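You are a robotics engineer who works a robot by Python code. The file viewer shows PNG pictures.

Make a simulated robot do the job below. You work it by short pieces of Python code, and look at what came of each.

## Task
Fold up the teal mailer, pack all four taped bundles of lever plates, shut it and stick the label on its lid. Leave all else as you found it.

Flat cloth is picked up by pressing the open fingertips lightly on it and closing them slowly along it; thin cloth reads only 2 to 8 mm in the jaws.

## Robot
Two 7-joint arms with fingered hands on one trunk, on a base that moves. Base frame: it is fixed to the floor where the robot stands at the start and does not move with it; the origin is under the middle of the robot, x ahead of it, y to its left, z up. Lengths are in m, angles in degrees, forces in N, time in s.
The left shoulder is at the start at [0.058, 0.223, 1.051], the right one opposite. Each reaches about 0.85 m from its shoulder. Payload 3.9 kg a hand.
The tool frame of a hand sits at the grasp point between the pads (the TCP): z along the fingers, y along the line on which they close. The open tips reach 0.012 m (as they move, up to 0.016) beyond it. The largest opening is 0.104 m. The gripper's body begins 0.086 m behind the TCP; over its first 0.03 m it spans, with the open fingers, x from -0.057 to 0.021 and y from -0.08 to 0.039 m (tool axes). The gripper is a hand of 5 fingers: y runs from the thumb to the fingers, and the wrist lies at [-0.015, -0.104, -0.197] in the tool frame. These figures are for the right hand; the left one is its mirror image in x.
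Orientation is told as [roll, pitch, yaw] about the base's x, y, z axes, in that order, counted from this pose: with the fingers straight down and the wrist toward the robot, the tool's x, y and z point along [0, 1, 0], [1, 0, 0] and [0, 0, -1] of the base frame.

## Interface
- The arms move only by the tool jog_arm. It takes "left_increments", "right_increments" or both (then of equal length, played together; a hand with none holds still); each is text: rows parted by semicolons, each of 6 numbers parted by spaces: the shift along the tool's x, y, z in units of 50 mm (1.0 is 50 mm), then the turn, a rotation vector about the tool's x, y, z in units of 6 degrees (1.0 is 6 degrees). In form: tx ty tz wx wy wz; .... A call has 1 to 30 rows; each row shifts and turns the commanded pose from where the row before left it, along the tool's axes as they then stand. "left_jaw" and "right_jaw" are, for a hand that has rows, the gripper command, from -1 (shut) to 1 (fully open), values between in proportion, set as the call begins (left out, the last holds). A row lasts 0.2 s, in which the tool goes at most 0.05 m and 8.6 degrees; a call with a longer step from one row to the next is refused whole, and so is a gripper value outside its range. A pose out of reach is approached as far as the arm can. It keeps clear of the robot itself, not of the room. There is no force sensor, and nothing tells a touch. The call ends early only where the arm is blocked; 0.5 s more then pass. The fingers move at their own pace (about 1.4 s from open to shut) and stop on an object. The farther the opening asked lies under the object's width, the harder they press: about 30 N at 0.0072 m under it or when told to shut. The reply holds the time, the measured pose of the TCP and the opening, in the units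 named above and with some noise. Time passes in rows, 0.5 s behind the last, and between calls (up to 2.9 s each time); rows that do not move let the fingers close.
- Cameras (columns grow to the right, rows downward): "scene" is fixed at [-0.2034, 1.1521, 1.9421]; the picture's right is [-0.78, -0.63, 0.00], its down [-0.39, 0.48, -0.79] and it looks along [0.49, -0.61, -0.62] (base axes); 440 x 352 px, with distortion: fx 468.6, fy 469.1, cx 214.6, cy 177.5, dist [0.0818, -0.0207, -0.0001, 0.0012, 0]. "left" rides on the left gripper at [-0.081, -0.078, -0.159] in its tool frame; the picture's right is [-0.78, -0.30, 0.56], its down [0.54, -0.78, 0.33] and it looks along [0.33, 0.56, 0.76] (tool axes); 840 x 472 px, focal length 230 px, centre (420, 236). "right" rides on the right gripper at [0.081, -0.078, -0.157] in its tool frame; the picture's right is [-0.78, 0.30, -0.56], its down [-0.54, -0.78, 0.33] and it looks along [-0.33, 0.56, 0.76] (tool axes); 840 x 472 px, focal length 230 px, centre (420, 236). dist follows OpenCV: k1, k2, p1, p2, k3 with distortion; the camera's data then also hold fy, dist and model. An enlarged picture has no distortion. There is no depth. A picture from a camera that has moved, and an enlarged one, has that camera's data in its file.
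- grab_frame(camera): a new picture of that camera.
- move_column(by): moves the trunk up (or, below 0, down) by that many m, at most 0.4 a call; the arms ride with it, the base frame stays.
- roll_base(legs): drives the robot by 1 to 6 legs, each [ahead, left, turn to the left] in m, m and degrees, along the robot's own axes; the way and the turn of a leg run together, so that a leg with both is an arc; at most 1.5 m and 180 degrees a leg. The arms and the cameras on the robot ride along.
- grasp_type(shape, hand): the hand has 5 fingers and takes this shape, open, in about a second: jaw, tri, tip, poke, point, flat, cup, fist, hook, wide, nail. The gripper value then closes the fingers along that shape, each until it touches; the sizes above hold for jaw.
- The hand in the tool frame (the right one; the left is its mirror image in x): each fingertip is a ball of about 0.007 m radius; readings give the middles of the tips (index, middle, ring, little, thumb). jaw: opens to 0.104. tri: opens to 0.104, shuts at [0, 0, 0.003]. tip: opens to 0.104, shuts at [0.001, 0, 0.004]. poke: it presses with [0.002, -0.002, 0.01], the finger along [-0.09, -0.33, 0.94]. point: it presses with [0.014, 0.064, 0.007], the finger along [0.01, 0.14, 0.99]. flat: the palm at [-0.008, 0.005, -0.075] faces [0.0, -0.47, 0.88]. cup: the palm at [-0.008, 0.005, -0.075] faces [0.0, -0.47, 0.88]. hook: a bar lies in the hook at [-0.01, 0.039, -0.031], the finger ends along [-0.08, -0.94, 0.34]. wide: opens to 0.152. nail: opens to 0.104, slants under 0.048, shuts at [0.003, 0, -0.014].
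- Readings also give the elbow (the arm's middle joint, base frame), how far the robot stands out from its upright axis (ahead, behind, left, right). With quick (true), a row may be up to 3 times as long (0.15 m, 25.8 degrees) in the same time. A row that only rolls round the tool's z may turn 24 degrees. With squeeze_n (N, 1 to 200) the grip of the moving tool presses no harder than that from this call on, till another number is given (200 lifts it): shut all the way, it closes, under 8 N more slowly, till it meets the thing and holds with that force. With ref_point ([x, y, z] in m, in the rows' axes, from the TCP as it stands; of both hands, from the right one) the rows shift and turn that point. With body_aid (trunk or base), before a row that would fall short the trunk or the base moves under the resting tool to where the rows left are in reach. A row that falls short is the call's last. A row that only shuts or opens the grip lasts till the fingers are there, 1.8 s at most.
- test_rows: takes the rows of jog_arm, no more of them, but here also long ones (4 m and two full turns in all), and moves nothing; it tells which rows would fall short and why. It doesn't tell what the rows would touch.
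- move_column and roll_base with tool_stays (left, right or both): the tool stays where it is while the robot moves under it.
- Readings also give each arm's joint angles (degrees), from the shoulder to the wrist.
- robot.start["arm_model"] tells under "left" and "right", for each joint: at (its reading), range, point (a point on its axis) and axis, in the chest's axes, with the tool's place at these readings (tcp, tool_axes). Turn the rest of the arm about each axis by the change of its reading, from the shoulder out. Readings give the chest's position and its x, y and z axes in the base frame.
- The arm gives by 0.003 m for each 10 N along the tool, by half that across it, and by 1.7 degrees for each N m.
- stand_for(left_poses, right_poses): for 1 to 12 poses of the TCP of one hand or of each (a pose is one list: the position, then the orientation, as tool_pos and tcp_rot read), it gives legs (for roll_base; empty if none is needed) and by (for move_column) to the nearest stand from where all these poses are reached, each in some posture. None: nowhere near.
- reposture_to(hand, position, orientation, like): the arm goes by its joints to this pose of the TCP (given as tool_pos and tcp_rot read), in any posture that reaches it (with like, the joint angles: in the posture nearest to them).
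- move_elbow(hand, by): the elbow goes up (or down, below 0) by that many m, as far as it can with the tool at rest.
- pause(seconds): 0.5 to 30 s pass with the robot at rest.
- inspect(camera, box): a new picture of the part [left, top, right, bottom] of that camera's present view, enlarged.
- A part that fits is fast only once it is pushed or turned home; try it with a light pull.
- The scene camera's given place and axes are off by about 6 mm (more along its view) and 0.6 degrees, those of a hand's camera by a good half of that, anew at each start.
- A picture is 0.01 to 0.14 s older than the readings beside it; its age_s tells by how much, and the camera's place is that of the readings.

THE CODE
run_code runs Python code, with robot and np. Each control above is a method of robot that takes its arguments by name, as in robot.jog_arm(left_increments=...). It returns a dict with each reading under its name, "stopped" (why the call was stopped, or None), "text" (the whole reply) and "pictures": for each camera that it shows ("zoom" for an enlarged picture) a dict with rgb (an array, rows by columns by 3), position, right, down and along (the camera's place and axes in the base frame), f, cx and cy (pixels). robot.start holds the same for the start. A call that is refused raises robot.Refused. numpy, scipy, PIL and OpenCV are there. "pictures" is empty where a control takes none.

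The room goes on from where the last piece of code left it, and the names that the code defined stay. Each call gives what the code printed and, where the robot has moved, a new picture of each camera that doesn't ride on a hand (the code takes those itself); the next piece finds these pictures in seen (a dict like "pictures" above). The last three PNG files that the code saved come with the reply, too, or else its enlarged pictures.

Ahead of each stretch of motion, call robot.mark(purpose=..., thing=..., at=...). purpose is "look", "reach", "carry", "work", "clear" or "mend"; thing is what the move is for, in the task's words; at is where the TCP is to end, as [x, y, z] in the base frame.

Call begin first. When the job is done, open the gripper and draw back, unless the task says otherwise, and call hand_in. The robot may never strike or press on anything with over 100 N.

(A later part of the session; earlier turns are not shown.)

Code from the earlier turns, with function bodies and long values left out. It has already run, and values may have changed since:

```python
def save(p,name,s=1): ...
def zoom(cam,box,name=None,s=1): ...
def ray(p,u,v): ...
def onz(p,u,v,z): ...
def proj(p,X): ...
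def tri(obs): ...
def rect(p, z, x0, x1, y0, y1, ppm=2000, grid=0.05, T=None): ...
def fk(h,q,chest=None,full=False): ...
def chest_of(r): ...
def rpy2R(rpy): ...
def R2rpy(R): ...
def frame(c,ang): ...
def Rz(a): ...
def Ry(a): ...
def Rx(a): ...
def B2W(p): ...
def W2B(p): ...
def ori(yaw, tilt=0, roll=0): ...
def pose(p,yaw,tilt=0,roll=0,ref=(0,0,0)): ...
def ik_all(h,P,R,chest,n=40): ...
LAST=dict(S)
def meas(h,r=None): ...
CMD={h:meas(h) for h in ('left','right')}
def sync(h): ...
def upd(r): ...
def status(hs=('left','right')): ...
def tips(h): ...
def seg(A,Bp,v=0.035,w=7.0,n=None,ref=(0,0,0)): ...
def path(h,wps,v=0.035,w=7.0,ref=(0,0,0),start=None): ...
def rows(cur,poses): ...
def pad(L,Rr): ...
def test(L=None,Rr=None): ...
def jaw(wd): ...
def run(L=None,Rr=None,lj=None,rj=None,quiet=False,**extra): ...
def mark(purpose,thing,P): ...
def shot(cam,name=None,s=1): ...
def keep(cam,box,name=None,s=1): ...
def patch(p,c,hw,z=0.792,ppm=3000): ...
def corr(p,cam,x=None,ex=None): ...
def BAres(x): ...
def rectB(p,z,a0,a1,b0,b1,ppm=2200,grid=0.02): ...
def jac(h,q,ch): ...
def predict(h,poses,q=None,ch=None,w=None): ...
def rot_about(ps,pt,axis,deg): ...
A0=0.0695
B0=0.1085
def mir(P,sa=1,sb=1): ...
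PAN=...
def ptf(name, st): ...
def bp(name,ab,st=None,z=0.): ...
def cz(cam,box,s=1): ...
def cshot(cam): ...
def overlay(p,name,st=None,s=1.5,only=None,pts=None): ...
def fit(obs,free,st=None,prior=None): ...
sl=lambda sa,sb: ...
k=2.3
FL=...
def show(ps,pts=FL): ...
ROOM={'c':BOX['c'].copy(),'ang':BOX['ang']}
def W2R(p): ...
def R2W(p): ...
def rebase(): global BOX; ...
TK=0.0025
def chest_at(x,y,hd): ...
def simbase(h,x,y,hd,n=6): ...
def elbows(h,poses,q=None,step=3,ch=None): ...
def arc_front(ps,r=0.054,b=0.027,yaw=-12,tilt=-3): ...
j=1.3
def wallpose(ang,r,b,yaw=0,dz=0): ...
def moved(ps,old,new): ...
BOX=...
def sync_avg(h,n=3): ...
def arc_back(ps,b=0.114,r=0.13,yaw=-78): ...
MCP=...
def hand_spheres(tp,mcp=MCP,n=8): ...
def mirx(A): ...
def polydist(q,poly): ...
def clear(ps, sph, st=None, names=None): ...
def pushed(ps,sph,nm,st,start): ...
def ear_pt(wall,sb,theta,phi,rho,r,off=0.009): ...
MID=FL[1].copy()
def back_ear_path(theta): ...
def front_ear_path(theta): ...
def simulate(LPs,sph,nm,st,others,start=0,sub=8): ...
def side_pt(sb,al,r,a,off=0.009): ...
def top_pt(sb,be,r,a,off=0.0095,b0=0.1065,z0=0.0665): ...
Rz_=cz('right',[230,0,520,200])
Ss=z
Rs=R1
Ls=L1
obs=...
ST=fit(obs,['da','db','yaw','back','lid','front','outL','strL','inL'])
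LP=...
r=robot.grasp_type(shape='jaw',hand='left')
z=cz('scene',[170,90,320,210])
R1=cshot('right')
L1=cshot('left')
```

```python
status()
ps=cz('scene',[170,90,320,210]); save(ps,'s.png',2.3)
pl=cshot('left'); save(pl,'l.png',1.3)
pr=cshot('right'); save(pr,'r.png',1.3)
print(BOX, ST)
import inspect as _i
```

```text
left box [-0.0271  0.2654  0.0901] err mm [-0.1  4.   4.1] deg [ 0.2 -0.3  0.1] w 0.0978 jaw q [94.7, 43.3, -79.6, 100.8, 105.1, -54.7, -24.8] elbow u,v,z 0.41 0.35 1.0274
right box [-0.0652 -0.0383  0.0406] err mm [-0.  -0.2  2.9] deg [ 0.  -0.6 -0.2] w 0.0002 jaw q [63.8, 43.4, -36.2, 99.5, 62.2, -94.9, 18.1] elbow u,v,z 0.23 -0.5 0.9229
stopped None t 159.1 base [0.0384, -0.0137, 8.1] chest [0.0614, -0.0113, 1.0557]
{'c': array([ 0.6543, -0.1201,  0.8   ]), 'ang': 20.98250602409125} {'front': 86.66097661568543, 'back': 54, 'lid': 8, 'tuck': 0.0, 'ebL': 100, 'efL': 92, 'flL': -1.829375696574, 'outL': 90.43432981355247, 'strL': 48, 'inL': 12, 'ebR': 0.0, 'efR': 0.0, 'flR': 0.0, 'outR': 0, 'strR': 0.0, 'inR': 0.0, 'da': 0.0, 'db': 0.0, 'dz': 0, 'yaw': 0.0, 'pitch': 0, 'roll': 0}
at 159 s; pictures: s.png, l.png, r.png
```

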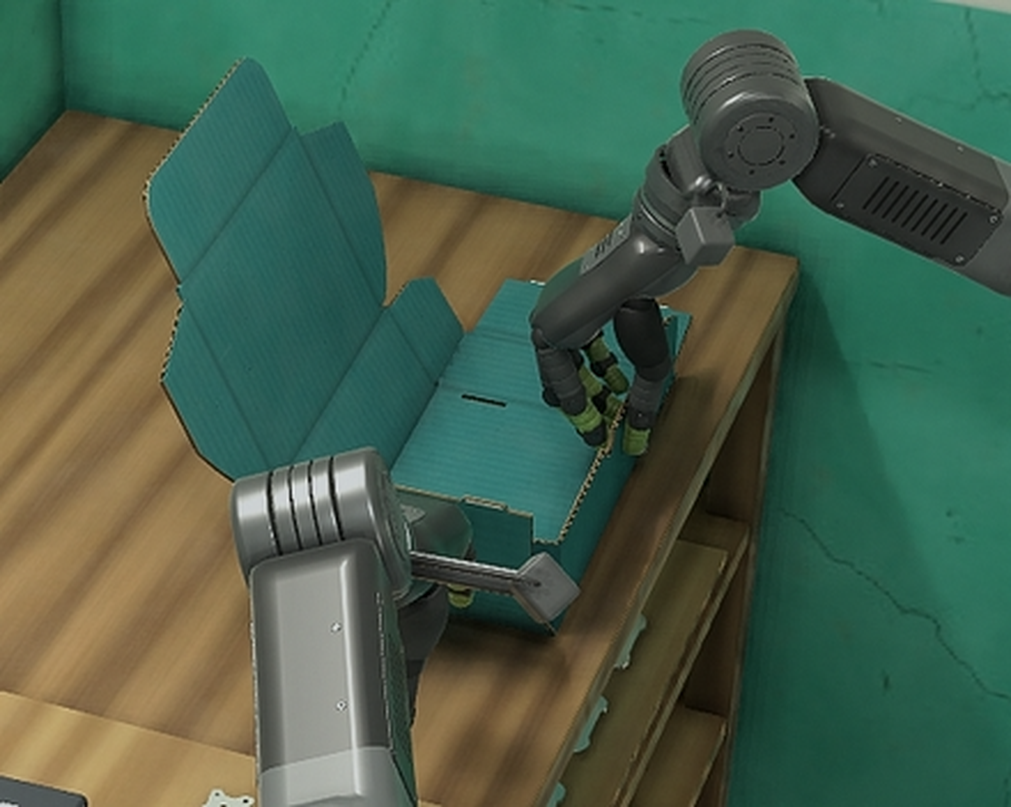

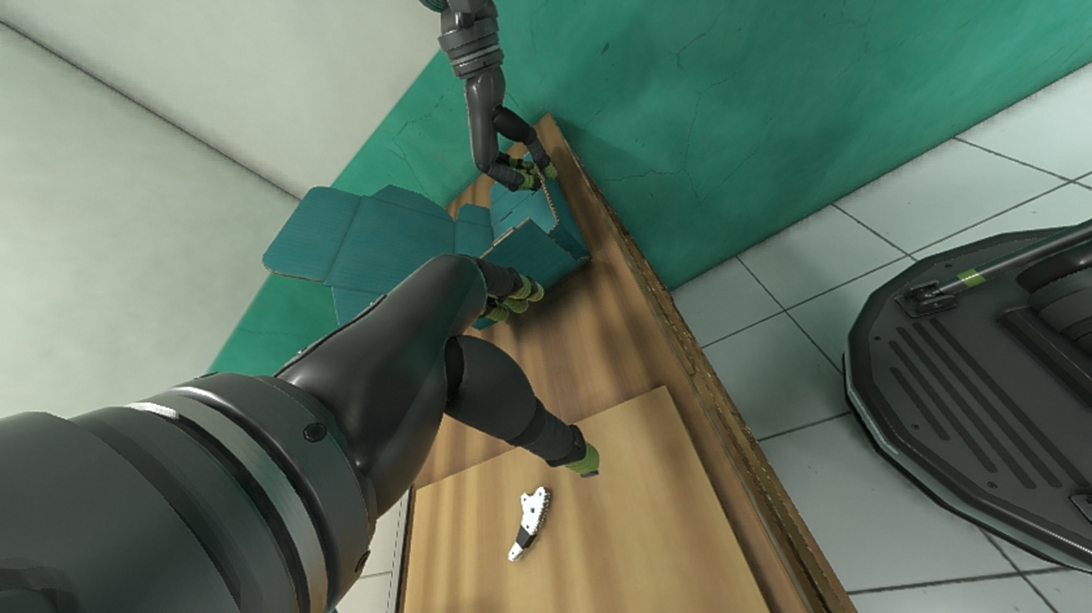

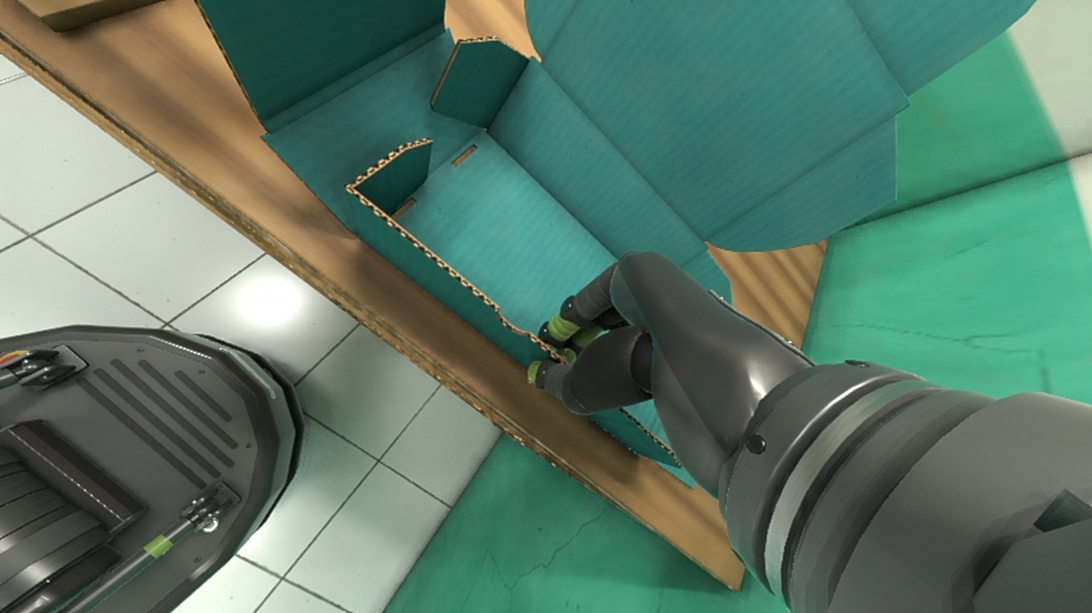

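```python
for k_,v_ in PAN.items(): print(k_, v_[0], v_[1], np.round(np.array(v_[2]),4).tolist())
print(TK, MCP, FL)
st=dict(ST); st.update(outL=50,strL=35,inL=10,ebL=72,efL=72)
overlay(ps,'s.png',st,2.3); overlay(pr,'r.png',st,1.5); overlay(pl,'l.png',st,1.5)
```

```text
base None None [[0.0695, 0.1085], [-0.0695, 0.1085], [-0.0695, -0.1085], [0.0695, -0.1085]]
front base ((-0.0695, 0), (0, 1, 0)) [[-0.0695, 0.1055], [-0.1355, 0.1055], [-0.1355, 0.011], [-0.128, 0.007], [-0.125, 0.0], [-0.128, -0.007], [-0.1355, -0.011], [-0.1355, -0.1055], [-0.0695, -0.1055]]
back base ((0.0695, 0), (0, -1, 0)) [[0.0695, 0.1055], [0.1345, 0.1055], [0.1345, -0.1055], [0.0695, -0.1055]]
lid back ((0.1345, 0), (0, -1, 0)) [[0.1345, 0.0975], [0.27, 0.0975], [0.27, -0.0975], [0.1345, -0.0975]]
tuck lid ((0.27, 0), (0, -1, 0)) [[0.27, 0.093], [0.311, 0.093], [0.324, 0.088], [0.3295, 0.075], [0.3295, -0.075], [0.324, -0.088], [0.311, -0.093], [0.27, -0.093]]
ebL back ((0, 0.1055), (1, 0, 0)) [[0.0725, 0.1055], [0.0725, 0.166], [0.077, 0.1705], [0.117, 0.1705], [0.129, 0.146], [0.1325, 0.1055]]
efL front ((0, 0.1055), (1, 0, 0)) [[-0.0725, 0.1055], [-0.0725, 0.166], [-0.077, 0.1705], [-0.117, 0.1705], [-0.129, 0.146], [-0.1325, 0.1055]]
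flL lid ((0, 0.0975), (1, 0, 0)) [[0.137, 0.0975], [0.14, 0.11], [0.149, 0.123], [0.168, 0.139], [0.195, 0.1535], [0.243, 0.1535], [0.263, 0.0975]]
outL base ((0, 0.1085), (1, 0, 0)) [[0.071, 0.1085], [0.071, 0.1745], [-0.071, 0.1745], [-0.071, 0.1085]]
strL outL ((0, 0.1745), (1, 0, 0)) [[0.067, 0.1745], [0.067, 0.1805], [-0.067, 0.1805], [-0.067, 0.1745]]
inL strL ((0, 0.1805), (1, 0, 0)) [[0.067, 0.1805], [0.064, 0.2445], [-0.064, 0.2445], [-0.067, 0.1805]]
ebR back ((0, -0.1055), (-1, 0, 0)) [[0.0725, -0.1055], [0.0725, -0.166], [0.077, -0.1705], [0.117, -0.1705], [0.129, -0.146], [0.1325, -0.1055]]
efR front ((0, -0.1055), (-1, 0, 0)) [[-0.0725, -0.1055], [-0.0725, -0.166], [-0.077, -0.1705], [-0.117, -0.1705], [-0.129, -0.146], [-0.1325, -0.1055]]
flR lid ((0, -0.0975), (-1, 0, 0)) [[0.137, -0.0975], [0.14, -0.11], [0.149, -0.123], [0.168, -0.139], [0.195, -0.1535], [0.243, -0.1535], [0.263, -0.0975]]
outR base ((0, -0.1085), (-1, 0, 0)) [[0.071, -0.1085], [0.071, -0.1745], [-0.071, -0.1745], [-0.071, -0.1085]]
strR outR ((0, -0.1745), (-1, 0, 0)) [[0.067, -0.1745], [0.067, -0.1805], [-0.067, -0.1805], [-0.067, -0.1745]]
inR strR ((0, -0.1805), (-1, 0, 0)) [[0.067, -0.1805], [0.064, -0.2445], [-0.064, -0.2445], [-0.067, -0.1805]]
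0.0025 [[-0.01   0.029 -0.077]
 [ 0.009  0.031 -0.077]
 [ 0.027  0.027 -0.078]
 [ 0.044  0.019 -0.08 ]
 [-0.02  -0.02  -0.092]] [[-0.011   0.0959 -0.024 ]
 [ 0.011   0.1058 -0.0197]
 [ 0.0314  0.098  -0.0247]
 [ 0.055   0.0735 -0.0332]
 [-0.0415  0.0557 -0.0473]
 [ 0.048   0.02   -0.07  ]
 [-0.081  -0.078  -0.159 ]
 [ 0.015  -0.104  -0.197 ]]
at 159 s; pictures: s.png, r.png, l.png
```

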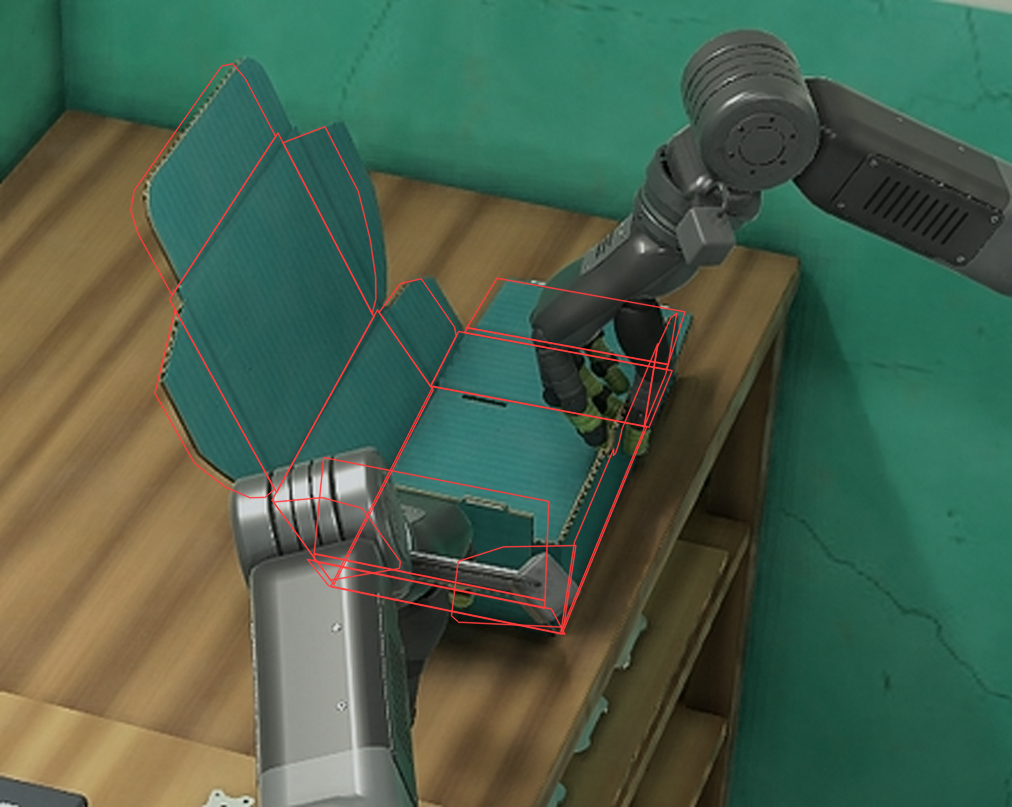

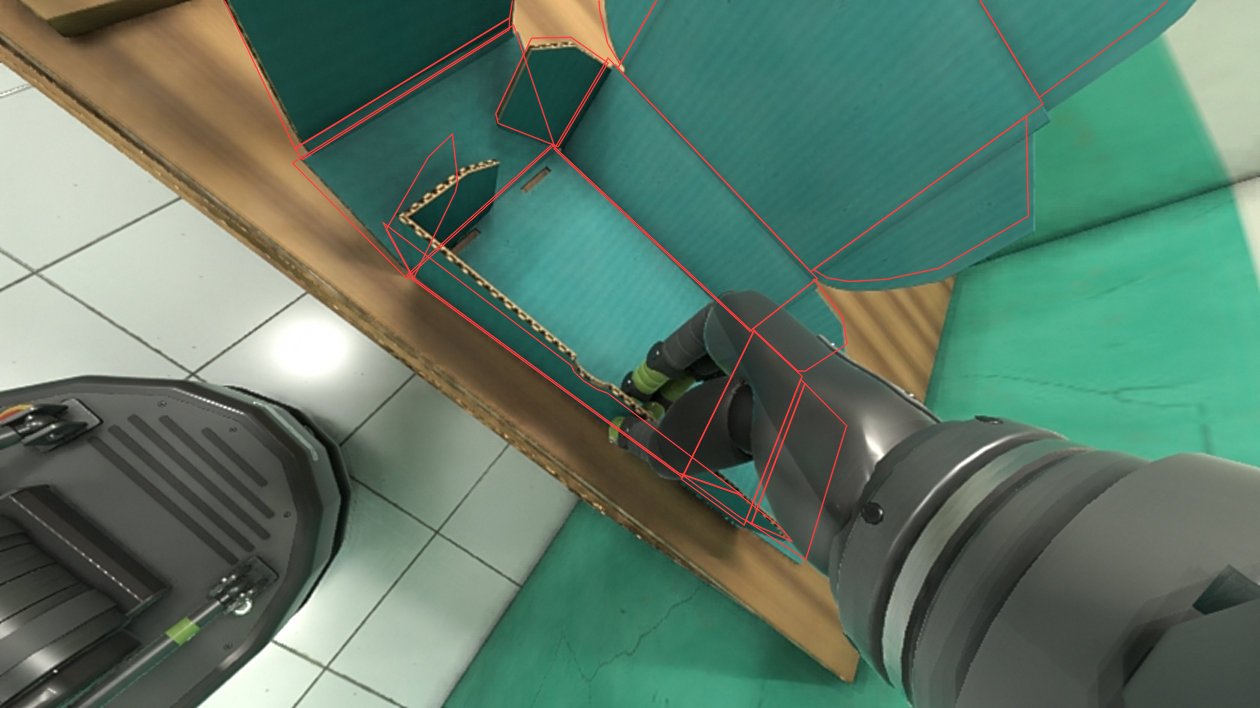

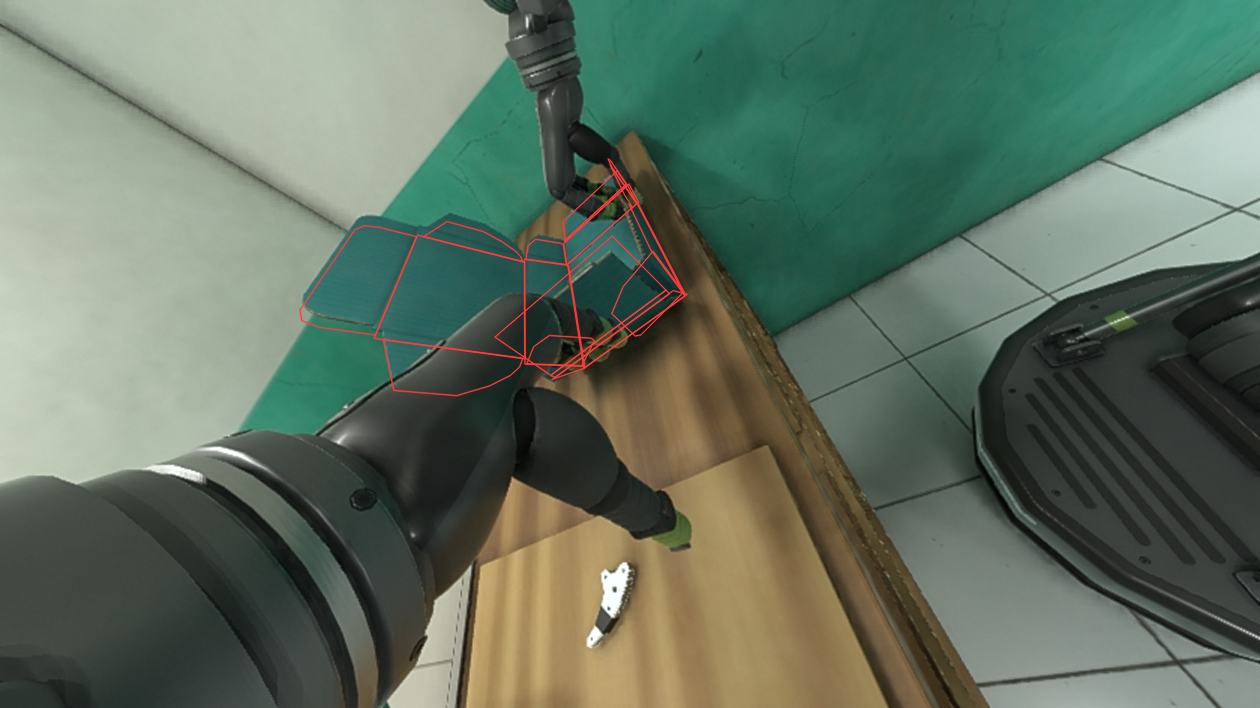

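```python
def uvs(x,y,s): return ((x+0.5)/s-0.5,(y+0.5)/s-0.5)
obs=[(pr,'front',(-0.1355,0.1055),uvs(403,217,1.5)),(pr,'efL',(-0.117,0.1705),uvs(497,162,1.5)),(pr,'base',(0.0695,0.1085),uvs(555,147,1.5)),
(pr,'outL',(-0.071,0.1745),uvs(302,157,1.5)),(pr,'ebL',(0.117,0.1705),uvs(531,46,1.5)),(pr,'ebL',(0.0725,0.166),uvs(497,118,1.5)),(pr,'back',(0.1345,0.1055),uvs(612,66,1.5)),
(pr,'base',(0.0368,0.1018),uvs(535,180,1.5)),(pr,'lid',(0.1345,-0.0975),uvs(815,279,1.5)),(pr,'flR',(0.195,-0.1535),uvs(1035,231,1.5)),
(ps,'inL',(-0.064,0.2445),uvs(535,515,2.3)),(ps,'front',(-0.1355,0.1055),uvs(560,541,2.3)),(ps,'base',(0.0695,-0.1085),uvs(437,386,2.3)),(ps,'base',(0.0368,-0.1018),uvs(484,400,2.3)),
(ps,'inR',(0.064,-0.2445),uvs(503,281,2.3)),(ps,'inR',(-0.064,-0.2445),uvs(692,316,2.3)),(ps,'flR',(0.243,-0.1535),uvs(343,121,2.3)),(ps,'flL',(0.243,0.1535),uvs(162,381,2.3)),(ps,'lid',(0.27,0.0975),uvs(182,297,2.3)),
(pl,'inL',(-0.064,0.2445),uvs(611,252,1.5))]
obs=[o for o in obs if not (o[1]=='flR' and o[0] is pr)]
st=fit(obs,['da','db','yaw','front','back','lid','efL','ebL','outL','strL'],st)
overlay(ps,'s.png',st,2.3); overlay(pr,'r.png',st,1.5)
print(tips('right').round(4)); print(tips('left').round(4))
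```

```text
{'da': -0.0004, 'db': -0.0017, 'yaw': -1.2, 'front': 92.1, 'back': 56.4, 'lid': 7.9, 'efL': 88.5, 'ebL': 69.3, 'outL': 52.3, 'strL': 16.8} res mm [3.1 0.4 1.2 1.5 2.9 3.6 3.5 1.6 1.6 0.8 1.3 1.3 0.2 3.2 2.4 0.8 1.7 4.  1.5]
[[-0.0644 -0.0305  0.0362]
 [-0.063  -0.0489  0.0359]
 [-0.0628 -0.065   0.0406]
 [-0.0562 -0.081   0.0504]
 [-0.0761 -0.0389  0.0406]]
[[-0.0329  0.2043  0.099 ]
 [-0.0162  0.2027  0.0954]
 [ 0.0004  0.2029  0.0994]
 [ 0.017   0.209   0.1206]
 [-0.0362  0.3186  0.0785]]
at 159 s; pictures: s.png, r.png
```

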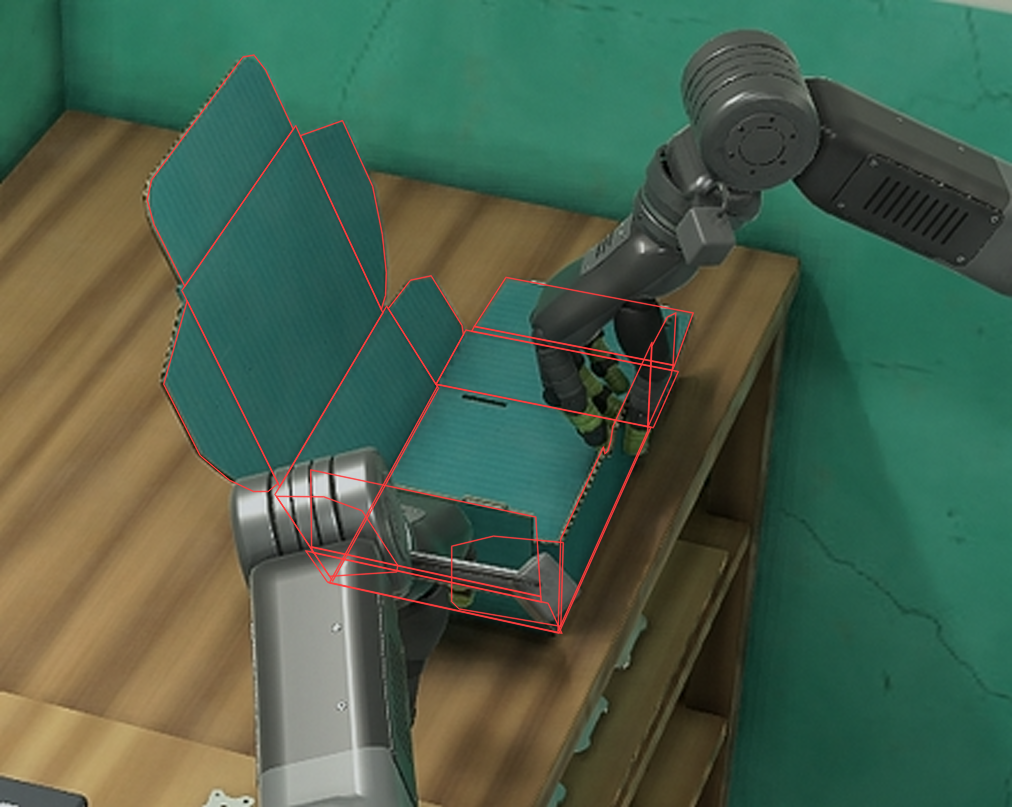

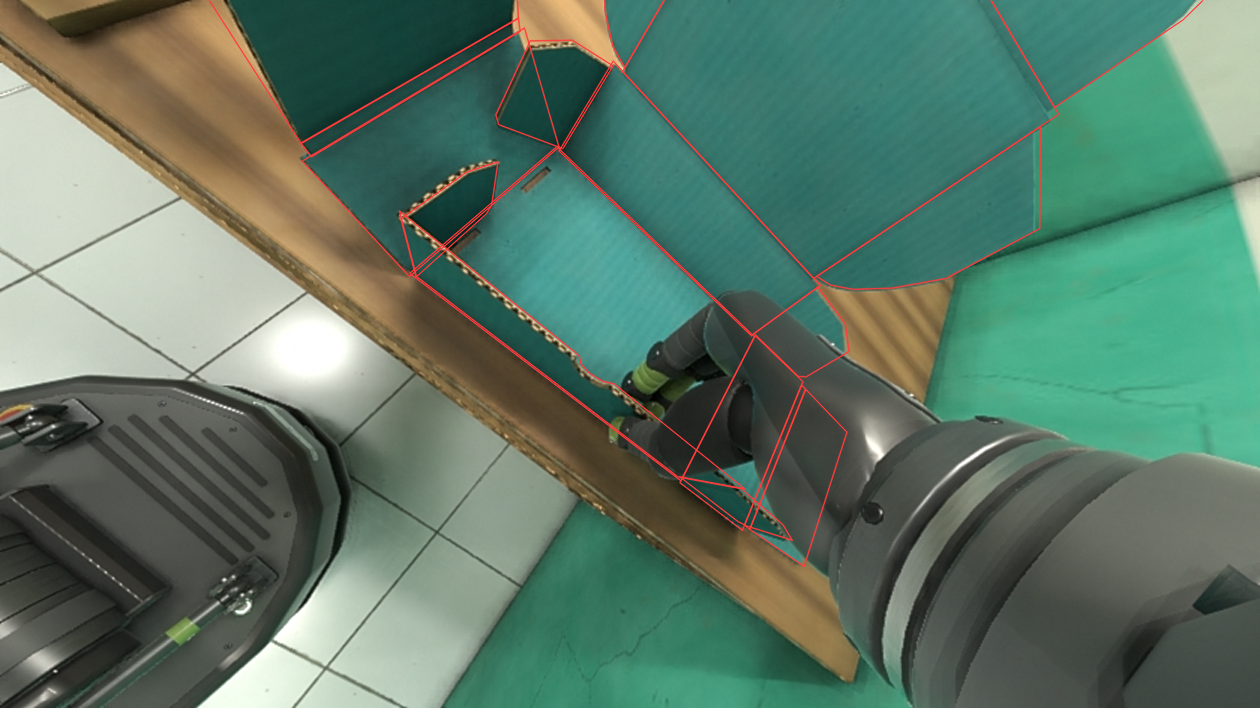

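```python
ST.update(st); rebase()
print([ (j['range']) for j in robot.start['arm_model']['right']['joints']] if 'joints' in robot.start['arm_model']['right'] else robot.start['arm_model']['right'])
BOX0=dict(BOX)
def boxat(a,b,ang):
    c=R2W([a,b,0]);c[2]=0.8;return {'c':c,'ang':ROOM['ang']+ang}
WI=np.array([0.006,0.083,-0.013])
for (a_,b_,an) in [(-0.048,0.085,2),(-0.035,0.085,-12)]:
    BOX=boxat(a_,b_,an)
    for rho in (45,60):
        print('---',a_,b_,an,rho)
        g=moved(CMD['right'],BOX0,BOX)
        wp=[g,(g[0]+[0,0,0.06],g[1]),pose((0.16,-0.18,0.13),0,-10,rho,WI),pose((0.15,-0.135,0.105),0,-10,rho,WI),pose((0.07,-0.135,0.125),0,0,rho,WI),pose((0.078,-0.095,0.042),0,0,rho,WI)]
        P=path('right',wp)
        elbows('right',P,step=5)
BOX=BOX0
```

```text
box in room [-0.0484  0.0023  0.    ] 2.1
{'at': [88.11, 72.38, -53.77, 120.42, 73.17, -87.47, 43.99], 'range': [[-66.0, 170.0], [-23.0, 147.0], [-147.0, 147.0], [2.0, 144.0], [-164.0, 164.0], [-115.0, 115.0], [-172.0, 172.0]], 'point': [[0.0378, -0.1521, 0.0006], [0.0378, -0.2216, 0.0007], [0.0675, -0.3153, -0.0001], [0.1526, -0.529, 0.0093], [0.2166, -0.4758, 0.0626], [0.3246, -0.3332, 0.1639], [0.3647, -0.3333, 0.1262]], 'axis': [[-0.0002, -1.0, 0.0013], [-0.031, -0.0013, -0.9995], [0.3024, -0.9532, -0.0081], [-0.538, -0.1777, 0.824], [0.5254, 0.6937, 0.4927], [0.4751, -0.7196, 0.5064], [0.7283, -0.0014, -0.6853]], 'slides': [False, False, False, False, False, False, False], 'tcp': [0.461, -0.3185, -0.0128], 'tool_axes': [[0.0011, 1.0, -0.0009], [0.9856, -0.001, 0.1692], [0.1692, -0.001, -0.9856]]}
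--- -0.048 0.085 2 45
r 0 [ 64.  41. -38. 100.  61. -96.  21.] elbow uvz 0.24 -0.49 0.91 wrist 0.48 -0.37 1.05
r 5 [  72.   34.  -36.   95.   64. -102.   27.] elbow uvz 0.28 -0.47 0.94 wrist 0.49 -0.35 1.11
r 10 [ 81.  29. -25.  48.  74. -90.   9.] elbow uvz 0.31 -0.45 0.98 wrist 0.58 -0.53 1.09
r 15 [ 63.  36. -16.  74.  80. -84.  18.] elbow uvz 0.25 -0.48 0.9 wrist 0.51 -0.52 1.04
r 19 [ 47.  34. -14.  85.  78. -73.  16.] elbow uvz 0.2 -0.46 0.85 wrist 0.49 -0.48 0.96
--- -0.048 0.085 2 60
r 0 [ 64.  41. -38. 100.  61. -96.  21.] elbow uvz 0.24 -0.49 0.91 wrist 0.48 -0.37 1.05
r 5 [  72.   34.  -36.   97.   64. -102.   28.] elbow uvz 0.28 -0.47 0.93 wrist 0.49 -0.35 1.11
r 10 [ 74.  32. -22.  62.  77. -91.  16.] elbow uvz 0.29 -0.46 0.94 wrist 0.56 -0.51 1.08
r 15 [ 73.  27. -16.  47.  84. -85.  14.] elbow uvz 0.3 -0.44 0.93 wrist 0.58 -0.54 1.01
r 20 [ 46.  32.  -7.  79.  88. -76.  15.] elbow uvz 0.21 -0.45 0.84 wrist 0.48 -0.51 0.94
r 21 [ 44.  30.  -7.  78.  87. -73.  13.] elbow uvz 0.2 -0.44 0.83 wrist 0.49 -0.5 0.92
--- -0.035 0.085 -12 45
r 0 [ 64.  40. -39. 101.  58. -97.  27.] elbow uvz 0.24 -0.49 0.91 wrist 0.47 -0.36 1.05
r 5 [  72.   32.  -36.  100.   57. -105.   43.] elbow uvz 0.28 -0.46 0.93 wrist 0.48 -0.32 1.11
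r 10 [ 69.  36. -19.  71.  69. -87.  30.] elbow uvz 0.26 -0.48 0.93 wrist 0.52 -0.52 1.09
r 15 [ 53.  39. -11.  92.  71. -78.  38.] elbow uvz 0.21 -0.49 0.88 wrist 0.46 -0.49 1.04
r 19 [ 39.  36. -12.  99.  65. -67.  36.] elbow uvz 0.17 -0.47 0.83 wrist 0.44 -0.44 0.96
--- -0.035 0.085 -12 60
r 0 [ 64.  40. -39. 101.  58. -97.  27.] elbow uvz 0.24 -0.49 0.91 wrist 0.47 -0.36 1.05
r 5 [  71.   32.  -36.  101.   57. -105.   43.] elbow uvz 0.28 -0.46 0.93 wrist 0.48 -0.32 1.11
r 10 [ 64.  36. -17.  80.  71. -87.  35.] elbow uvz 0.25 -0.48 0.91 wrist 0.5 -0.49 1.08
r 15 [ 59.  32.  -9.  71.  77. -77.  33.] elbow uvz 0.25 -0.46 0.88 wrist 0.52 -0.53 1.01
r 20 [ 35.  33.  -2.  96.  76. -66.  32.] elbow uvz 0.16 -0.45 0.81 wrist 0.43 -0.48 0.94
r 21 [ 34.  31.  -4.  94.  75. -63.  30.] elbow uvz 0.16 -0.44 0.8 wrist 0.44 -0.47 0.92
at 159 s; pictures: none, as the robot has not moved
```

```python
BOX0=dict(BOX)
BOX1=boxat(-0.045,0.085,2.1)
r0=(CMD['right'][0]+[0,0,0.0025],CMD['right'][1])
RP=path('right',[r0])+seg(r0,moved(r0,BOX0,BOX1),n=5)
RP=[r0]+RP
l1=pose((-0.035,0.285,0.165),-78,6)
BOX=BOX1
l2=pose((-0.075,0.165,0.165),-40,8)
LP=seg(CMD['left'],l1,n=3)+seg(l1,l2,n=6)
lpre=pose((-0.092,0.03,0.105),-3,14)
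lg=wallpose(74,0.04,0.03,-3)
Q=elbows('left',LP+seg(l2,lpre,n=7)+seg(lpre,lg,n=3)+seg(lg,wallpose(91,0.04,0.03,-3),n=3),step=3)
def wl(theta,b,r,n):  # point behind the back wall
    t_=np.radians(theta);return np.array([A0+r*np.cos(t_)+n*np.sin(t_),b,0.001+r*np.sin(t_)-n*np.cos(t_)])
g=RP[-1]
wp=[(g[0]+[0,0,0.055],g[1]),pose(wl(56,-0.168,0.088,-0.03),0,-28,42,WI),pose(wl(56,-0.168,0.088,0.016),0,-34,48,WI),pose(wl(56,-0.103,0.056,0.015),0,-34,48,WI),pose(wl(90,-0.097,0.047,0.0083),0,-14,48,WI),pose(wl(90,-0.095,0.043,0.0083),0,0,48,WI)]
Q=elbows('right',RP+path('right',wp,start=g),step=3)
BOX=BOX0
test(LP,RP)
for p_ in LP: print(W2B(p_[0]).round(3))
```

```text
l 0 [ 98.  44. -80. 102. 104. -56. -18.] elbow uvz 0.41 0.35 1.05 wrist 0.54 0.09 1.09
l 3 [107.  46. -81. 108.  96. -59.   5.] elbow uvz 0.4 0.36 1.08 wrist 0.51 0.08 1.15
l 6 [112.  43. -86. 118.  77. -61.  41.] elbow uvz 0.41 0.35 1.11 wrist 0.45 0.05 1.15
l 9 [115.  32. -89. 121.  62. -74.  72.] elbow uvz 0.43 0.3 1.12 wrist 0.4 -0.01 1.14
l 12 [114.  15. -93. 115.  54. -88.  95.] elbow uvz 0.45 0.2 1.13 wrist 0.37 -0.09 1.1
l 15 [ 111.   -3.  -96.  100.   53. -100.  110.] elbow uvz 0.44 0.1 1.11 wrist 0.35 -0.19 1.07
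l 18 [ 106.   -4. -104.   99.   45.  -97.  114.] elbow uvz 0.44 0.09 1.08 wrist 0.35 -0.19 1.0
l 21 [104.  -0. -97.  90.  59. -90. 101.] elbow uvz 0.45 0.11 1.07 wrist 0.42 -0.19 1.04
r 0 [ 64.  43. -36.  98.  62. -95.  18.] elbow uvz 0.23 -0.5 0.92 wrist 0.48 -0.39 1.06
r 3 [ 65.  40. -38. 100.  60. -96.  22.] elbow uvz 0.24 -0.49 0.91 wrist 0.48 -0.36 1.06
r 6 [ 66.  34. -41. 102.  57. -98.  28.] elbow uvz 0.26 -0.47 0.91 wrist 0.48 -0.31 1.06
r 9 [  73.   33.  -37.   95.   64. -104.   28.] elbow uvz 0.28 -0.46 0.94 wrist 0.5 -0.34 1.11
r 12 [  76.   33.  -31.   73.   71. -102.   24.] elbow uvz 0.29 -0.46 0.95 wrist 0.55 -0.44 1.11
r 15 [  85.   29.  -28.   41.   74. -102.   17.] elbow uvz 0.31 -0.45 1.0 wrist 0.59 -0.54 1.09
r 18 [ 95.  19. -30.  11.  70. -98.   9.] elbow uvz 0.35 -0.4 1.04 wrist 0.62 -0.53 1.05
r 21 [ 72.  27. -24.  55.  75. -95.  27.] elbow uvz 0.3 -0.44 0.93 wrist 0.58 -0.48 1.02
r 24 [ 52.  33. -15.  80.  78. -80.  21.] elbow uvz 0.23 -0.46 0.86 wrist 0.5 -0.48 0.98
r 25 [ 47.  33. -12.  83.  79. -74.  15.] elbow uvz 0.21 -0.46 0.84 wrist 0.49 -0.48 0.95
TEST: every row is in reach
[-0.033  0.27   0.112]
[-0.034  0.278  0.139]
[-0.035  0.285  0.165]
[-0.041  0.279  0.165]
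[-0.046  0.273  0.165]
[-0.052  0.266  0.165]
[-0.057  0.26   0.165]
[-0.063  0.254  0.165]
[-0.069  0.248  0.165]
at 159 s; pictures: scene
```

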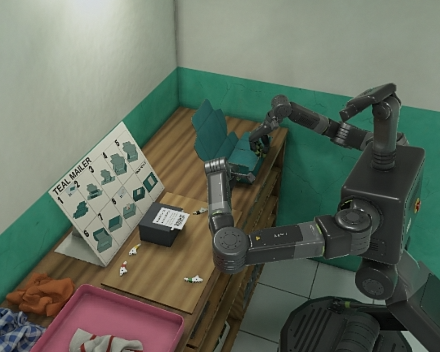

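```python
BOX1=boxat(-0.048,0.085,-6)
RP=[r0,r0]+seg(r0,moved(r0,BOX0,BOX1),n=6)
BOX=BOX1
l2=pose((-0.085,0.155,0.165),-36,8)
LP=seg(CMD['left'],l1,n=3)+seg(l1,l2,n=7)
g=RP[-1]
wp=[(g[0]+[0,0,0.055],g[1]),pose(wl(56,-0.168,0.088,-0.03),0,-22,42,WI),pose(wl(56,-0.168,0.088,0.016),0,-28,48,WI),pose(wl(56,-0.103,0.056,0.015),0,-28,48,WI),pose(wl(90,-0.097,0.047,0.0083),0,-14,48,WI),pose(wl(90,-0.095,0.043,0.0083),0,0,48,WI)]
Q=elbows('right',RP+path('right',wp,start=g),step=3)
if test(LP,RP):
    mark('carry','teal mailer',RP[-1][0])
    run(LP,RP)
ps=cz('scene',[170,90,320,210]); pr=cshot('right'); pl=cshot('left')
overlay(ps,'s.png',ST,2.3); overlay(pr,'r.png',ST,1.5); overlay(pl,'l.png',ST,1.5)
```

```text
r 0 [ 64.  43. -36.  98.  62. -95.  18.] elbow uvz 0.23 -0.5 0.92 wrist 0.48 -0.39 1.06
r 3 [ 64.  40. -38. 101.  60. -97.  25.] elbow uvz 0.24 -0.49 0.91 wrist 0.47 -0.36 1.06
r 6 [  65.   35.  -41.  105.   55. -100.   35.] elbow uvz 0.26 -0.47 0.91 wrist 0.47 -0.31 1.06
r 9 [  72.   32.  -40.  105.   58. -107.   39.] elbow uvz 0.28 -0.46 0.93 wrist 0.47 -0.29 1.11
r 12 [  69.   36.  -29.   92.   66. -101.   36.] elbow uvz 0.26 -0.48 0.93 wrist 0.49 -0.4 1.1
r 15 [ 69.  38. -22.  75.  74. -98.  32.] elbow uvz 0.26 -0.48 0.93 wrist 0.52 -0.5 1.08
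r 18 [ 78.  31. -23.  46.  74. -96.  26.] elbow uvz 0.3 -0.46 0.96 wrist 0.57 -0.55 1.05
r 21 [ 67.  30. -22.  64.  74. -92.  37.] elbow uvz 0.28 -0.45 0.91 wrist 0.56 -0.48 1.02
r 24 [ 46.  36. -13.  91.  74. -75.  33.] elbow uvz 0.19 -0.47 0.84 wrist 0.47 -0.47 0.98
r 25 [ 40.  36. -11.  94.  74. -68.  27.] elbow uvz 0.18 -0.47 0.83 wrist 0.45 -0.47 0.95
TEST: every row is in reach
left box [-0.0849  0.1564  0.1672] err mm [0.1 1.4 2.2] deg [0.1 0.1 0. ] w 0.1004 jaw q [112.9, 39.2, -86.7, 119.6, 69.4, -66.3, 55.0] elbow u,v,z 0.41 0.33 1.1154
right box [-0.0641 -0.0387  0.0409] err mm [-0.1 -1.   0.7] deg [ 0.  -0.4  0. ] w 0.0002 jaw q [64.9, 33.7, -41.7, 106.1, 53.2, -100.8, 38.2] elbow u,v,z 0.26 -0.46 0.9071
stopped None t 161.8 base [0.0384, -0.0137, 8.1] chest [0.0595, -0.0109, 1.0597]
at 162 s; pictures: scene, s.png, r.png, l.png
```

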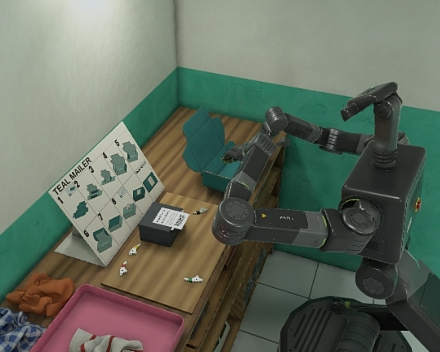

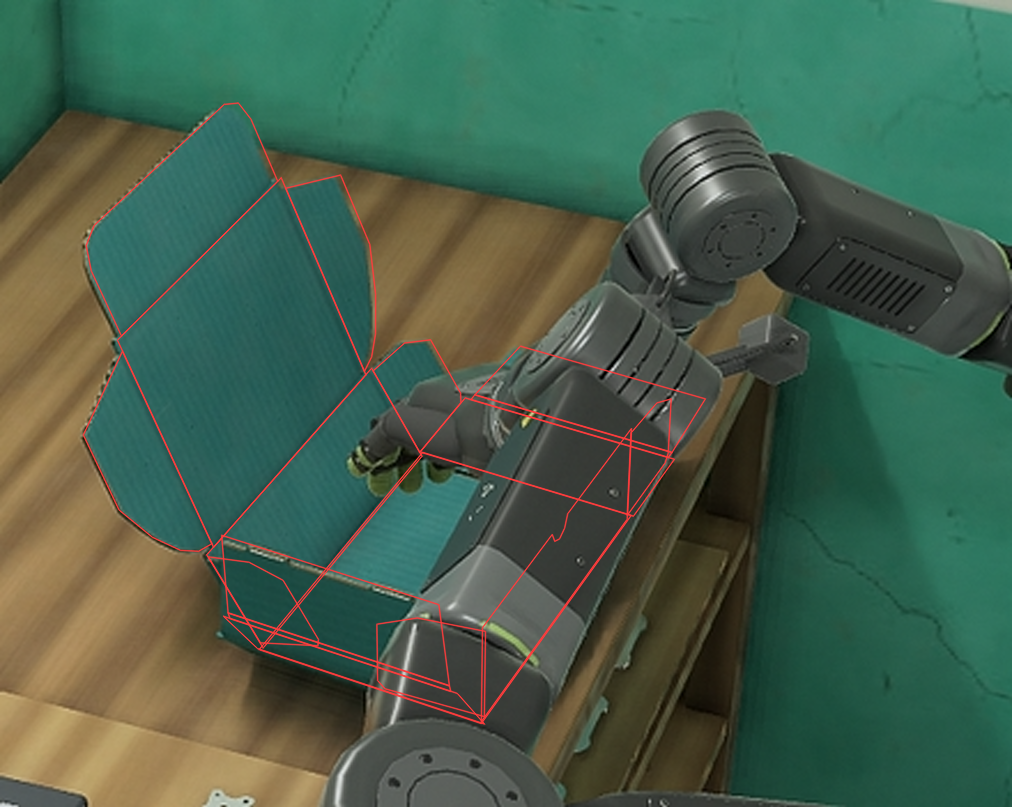

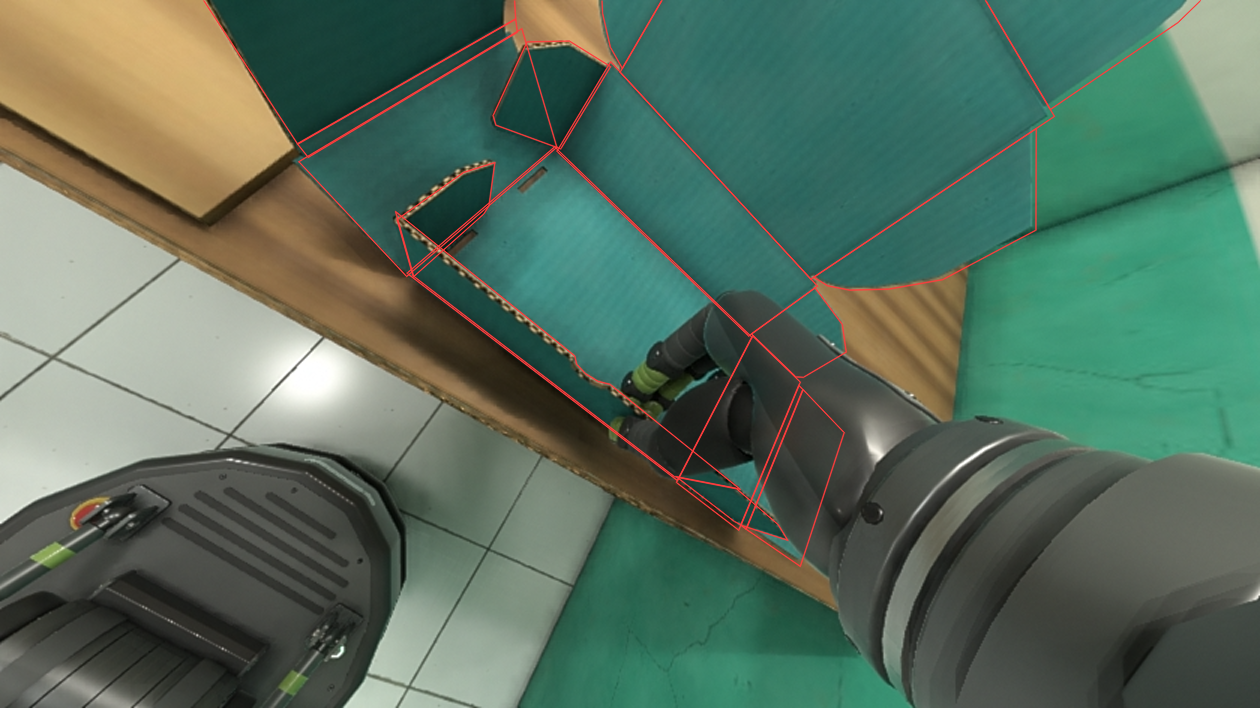

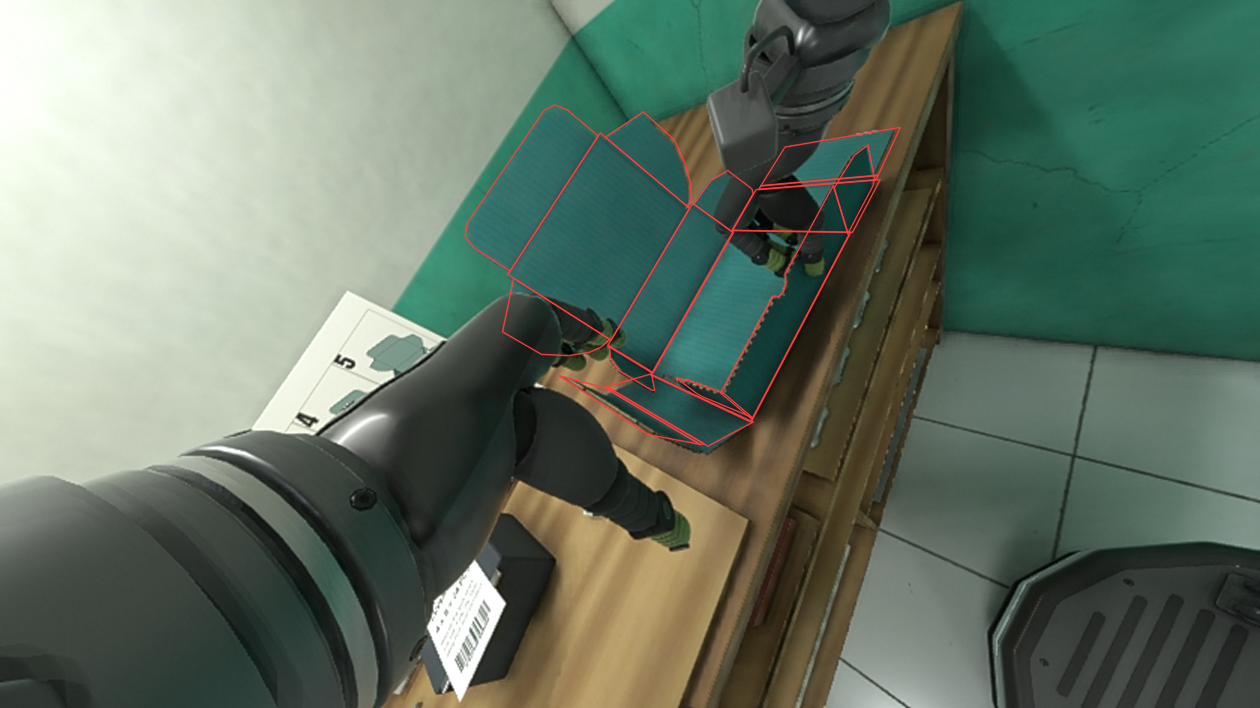

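```python
g=CMD['right']
rw=pose(wl(56,-0.170,0.09,-0.028),0,-22,44,WI)
RP=[g,g,g]+path('right',[(g[0]+[0,0,0.05],g[1]),rw],v=0.03)
lpre=pose((-0.097,0.032,0.098),-6,14)
LP=[CMD['left']]*5+path('left',[pose((-0.10,0.06,0.135),-14,12),lpre],v=0.025,w=6)
print(len(LP),len(RP))
if test(LP,RP):
    mark('reach','front wall of the mailer',lpre[0])
    run(LP,RP,lj=jaw(0.055),rj=jaw(0.06))
    r=robot.grasp_type(shape='wide',hand='right');upd(r)
    print(r['text'])
ps=cz('scene',[170,90,320,210]); pr=cshot('right'); pl=cshot('left')
ST['front']=74
overlay(ps,'s.png',ST,2.3); overlay(pr,'r.png',ST,1.5); overlay(pl,'l.png',ST,1.5)
```

```text
12 12
TEST: every row is in reach
left box [-0.098   0.0323  0.0998] err mm [-1.   0.3  1.8] deg [-0.1 -0.2  0.1] w 0.0546 jaw q [109.9, 5.2, -96.4, 110.0, 47.9, -93.2, 103.9] elbow u,v,z 0.45 0.14 1.1094
right box [ 0.0155 -0.166   0.1084] err mm [ 0.9 -0.7 -1.4] deg [ 0.  -0.5  0.2] w 0.0589 jaw q [70.9, 41.3, -27.3, 67.7, 83.3, -91.3, 31.6] elbow u,v,z 0.24 -0.5 0.9479
stopped None t 166.3 base [0.0384, -0.0137, 8.1] chest [0.0603, -0.0128, 1.0588]
time_s: 167.2
left_tool_pos: [0.5276, -0.0306, 0.9014]
left_tcp_rot: [-0.1, -14.2, 5.8]
left_gripper_width: 0.0546
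left_shape: jaw
left_fingertips: [[-0.0057, 0.0331, 0.0039], [0.0112, 0.0343, 0.0043], [0.0284, 0.035, 0.001], [0.0414, 0.0337, -0.0101], [0.0002, -0.0363, 0.0025]]
left_joint angles: [109.9, 5.1, -96.4, 110.0, 47.9, -93.2, 103.9]
left_elbow: [0.3835, 0.2701, 1.109]
right_tool_pos: [0.6781, -0.2031, 0.9088]
right_tcp_rot: [43.9, 21.4, 11.8]
right_gripper_width: 0.1495
right_shape: wide
right_fingertips: [[0.006, 0.0829, -0.0136], [-0.0114, 0.0795, -0.011], [-0.0283, 0.0797, -0.0138], [-0.0448, 0.0722, -0.0323], [-0.0003, -0.0818, -0.0127]]
right_joint angles: [70.9, 41.3, -27.3, 67.7, 83.2, -91.3, 31.6]
right_elbow: [0.3852, -0.4012, 0.9479]
trunk travel left (down, up): [-0.175, 0.216]
robot x, y, heading: [0.0384, -0.0137, 8.1]
stands out: [0.704, 0.423, 0.293, 0.51]
chest position: [0.0604, -0.0132, 1.0587]
chest axes: [[0.976, 0.1401, -0.1669], [-0.1418, 0.9899, 0.0019], [0.1655, 0.0219, 0.986]]
at 167 s; pictures: scene, s.png, r.png, l.png
```

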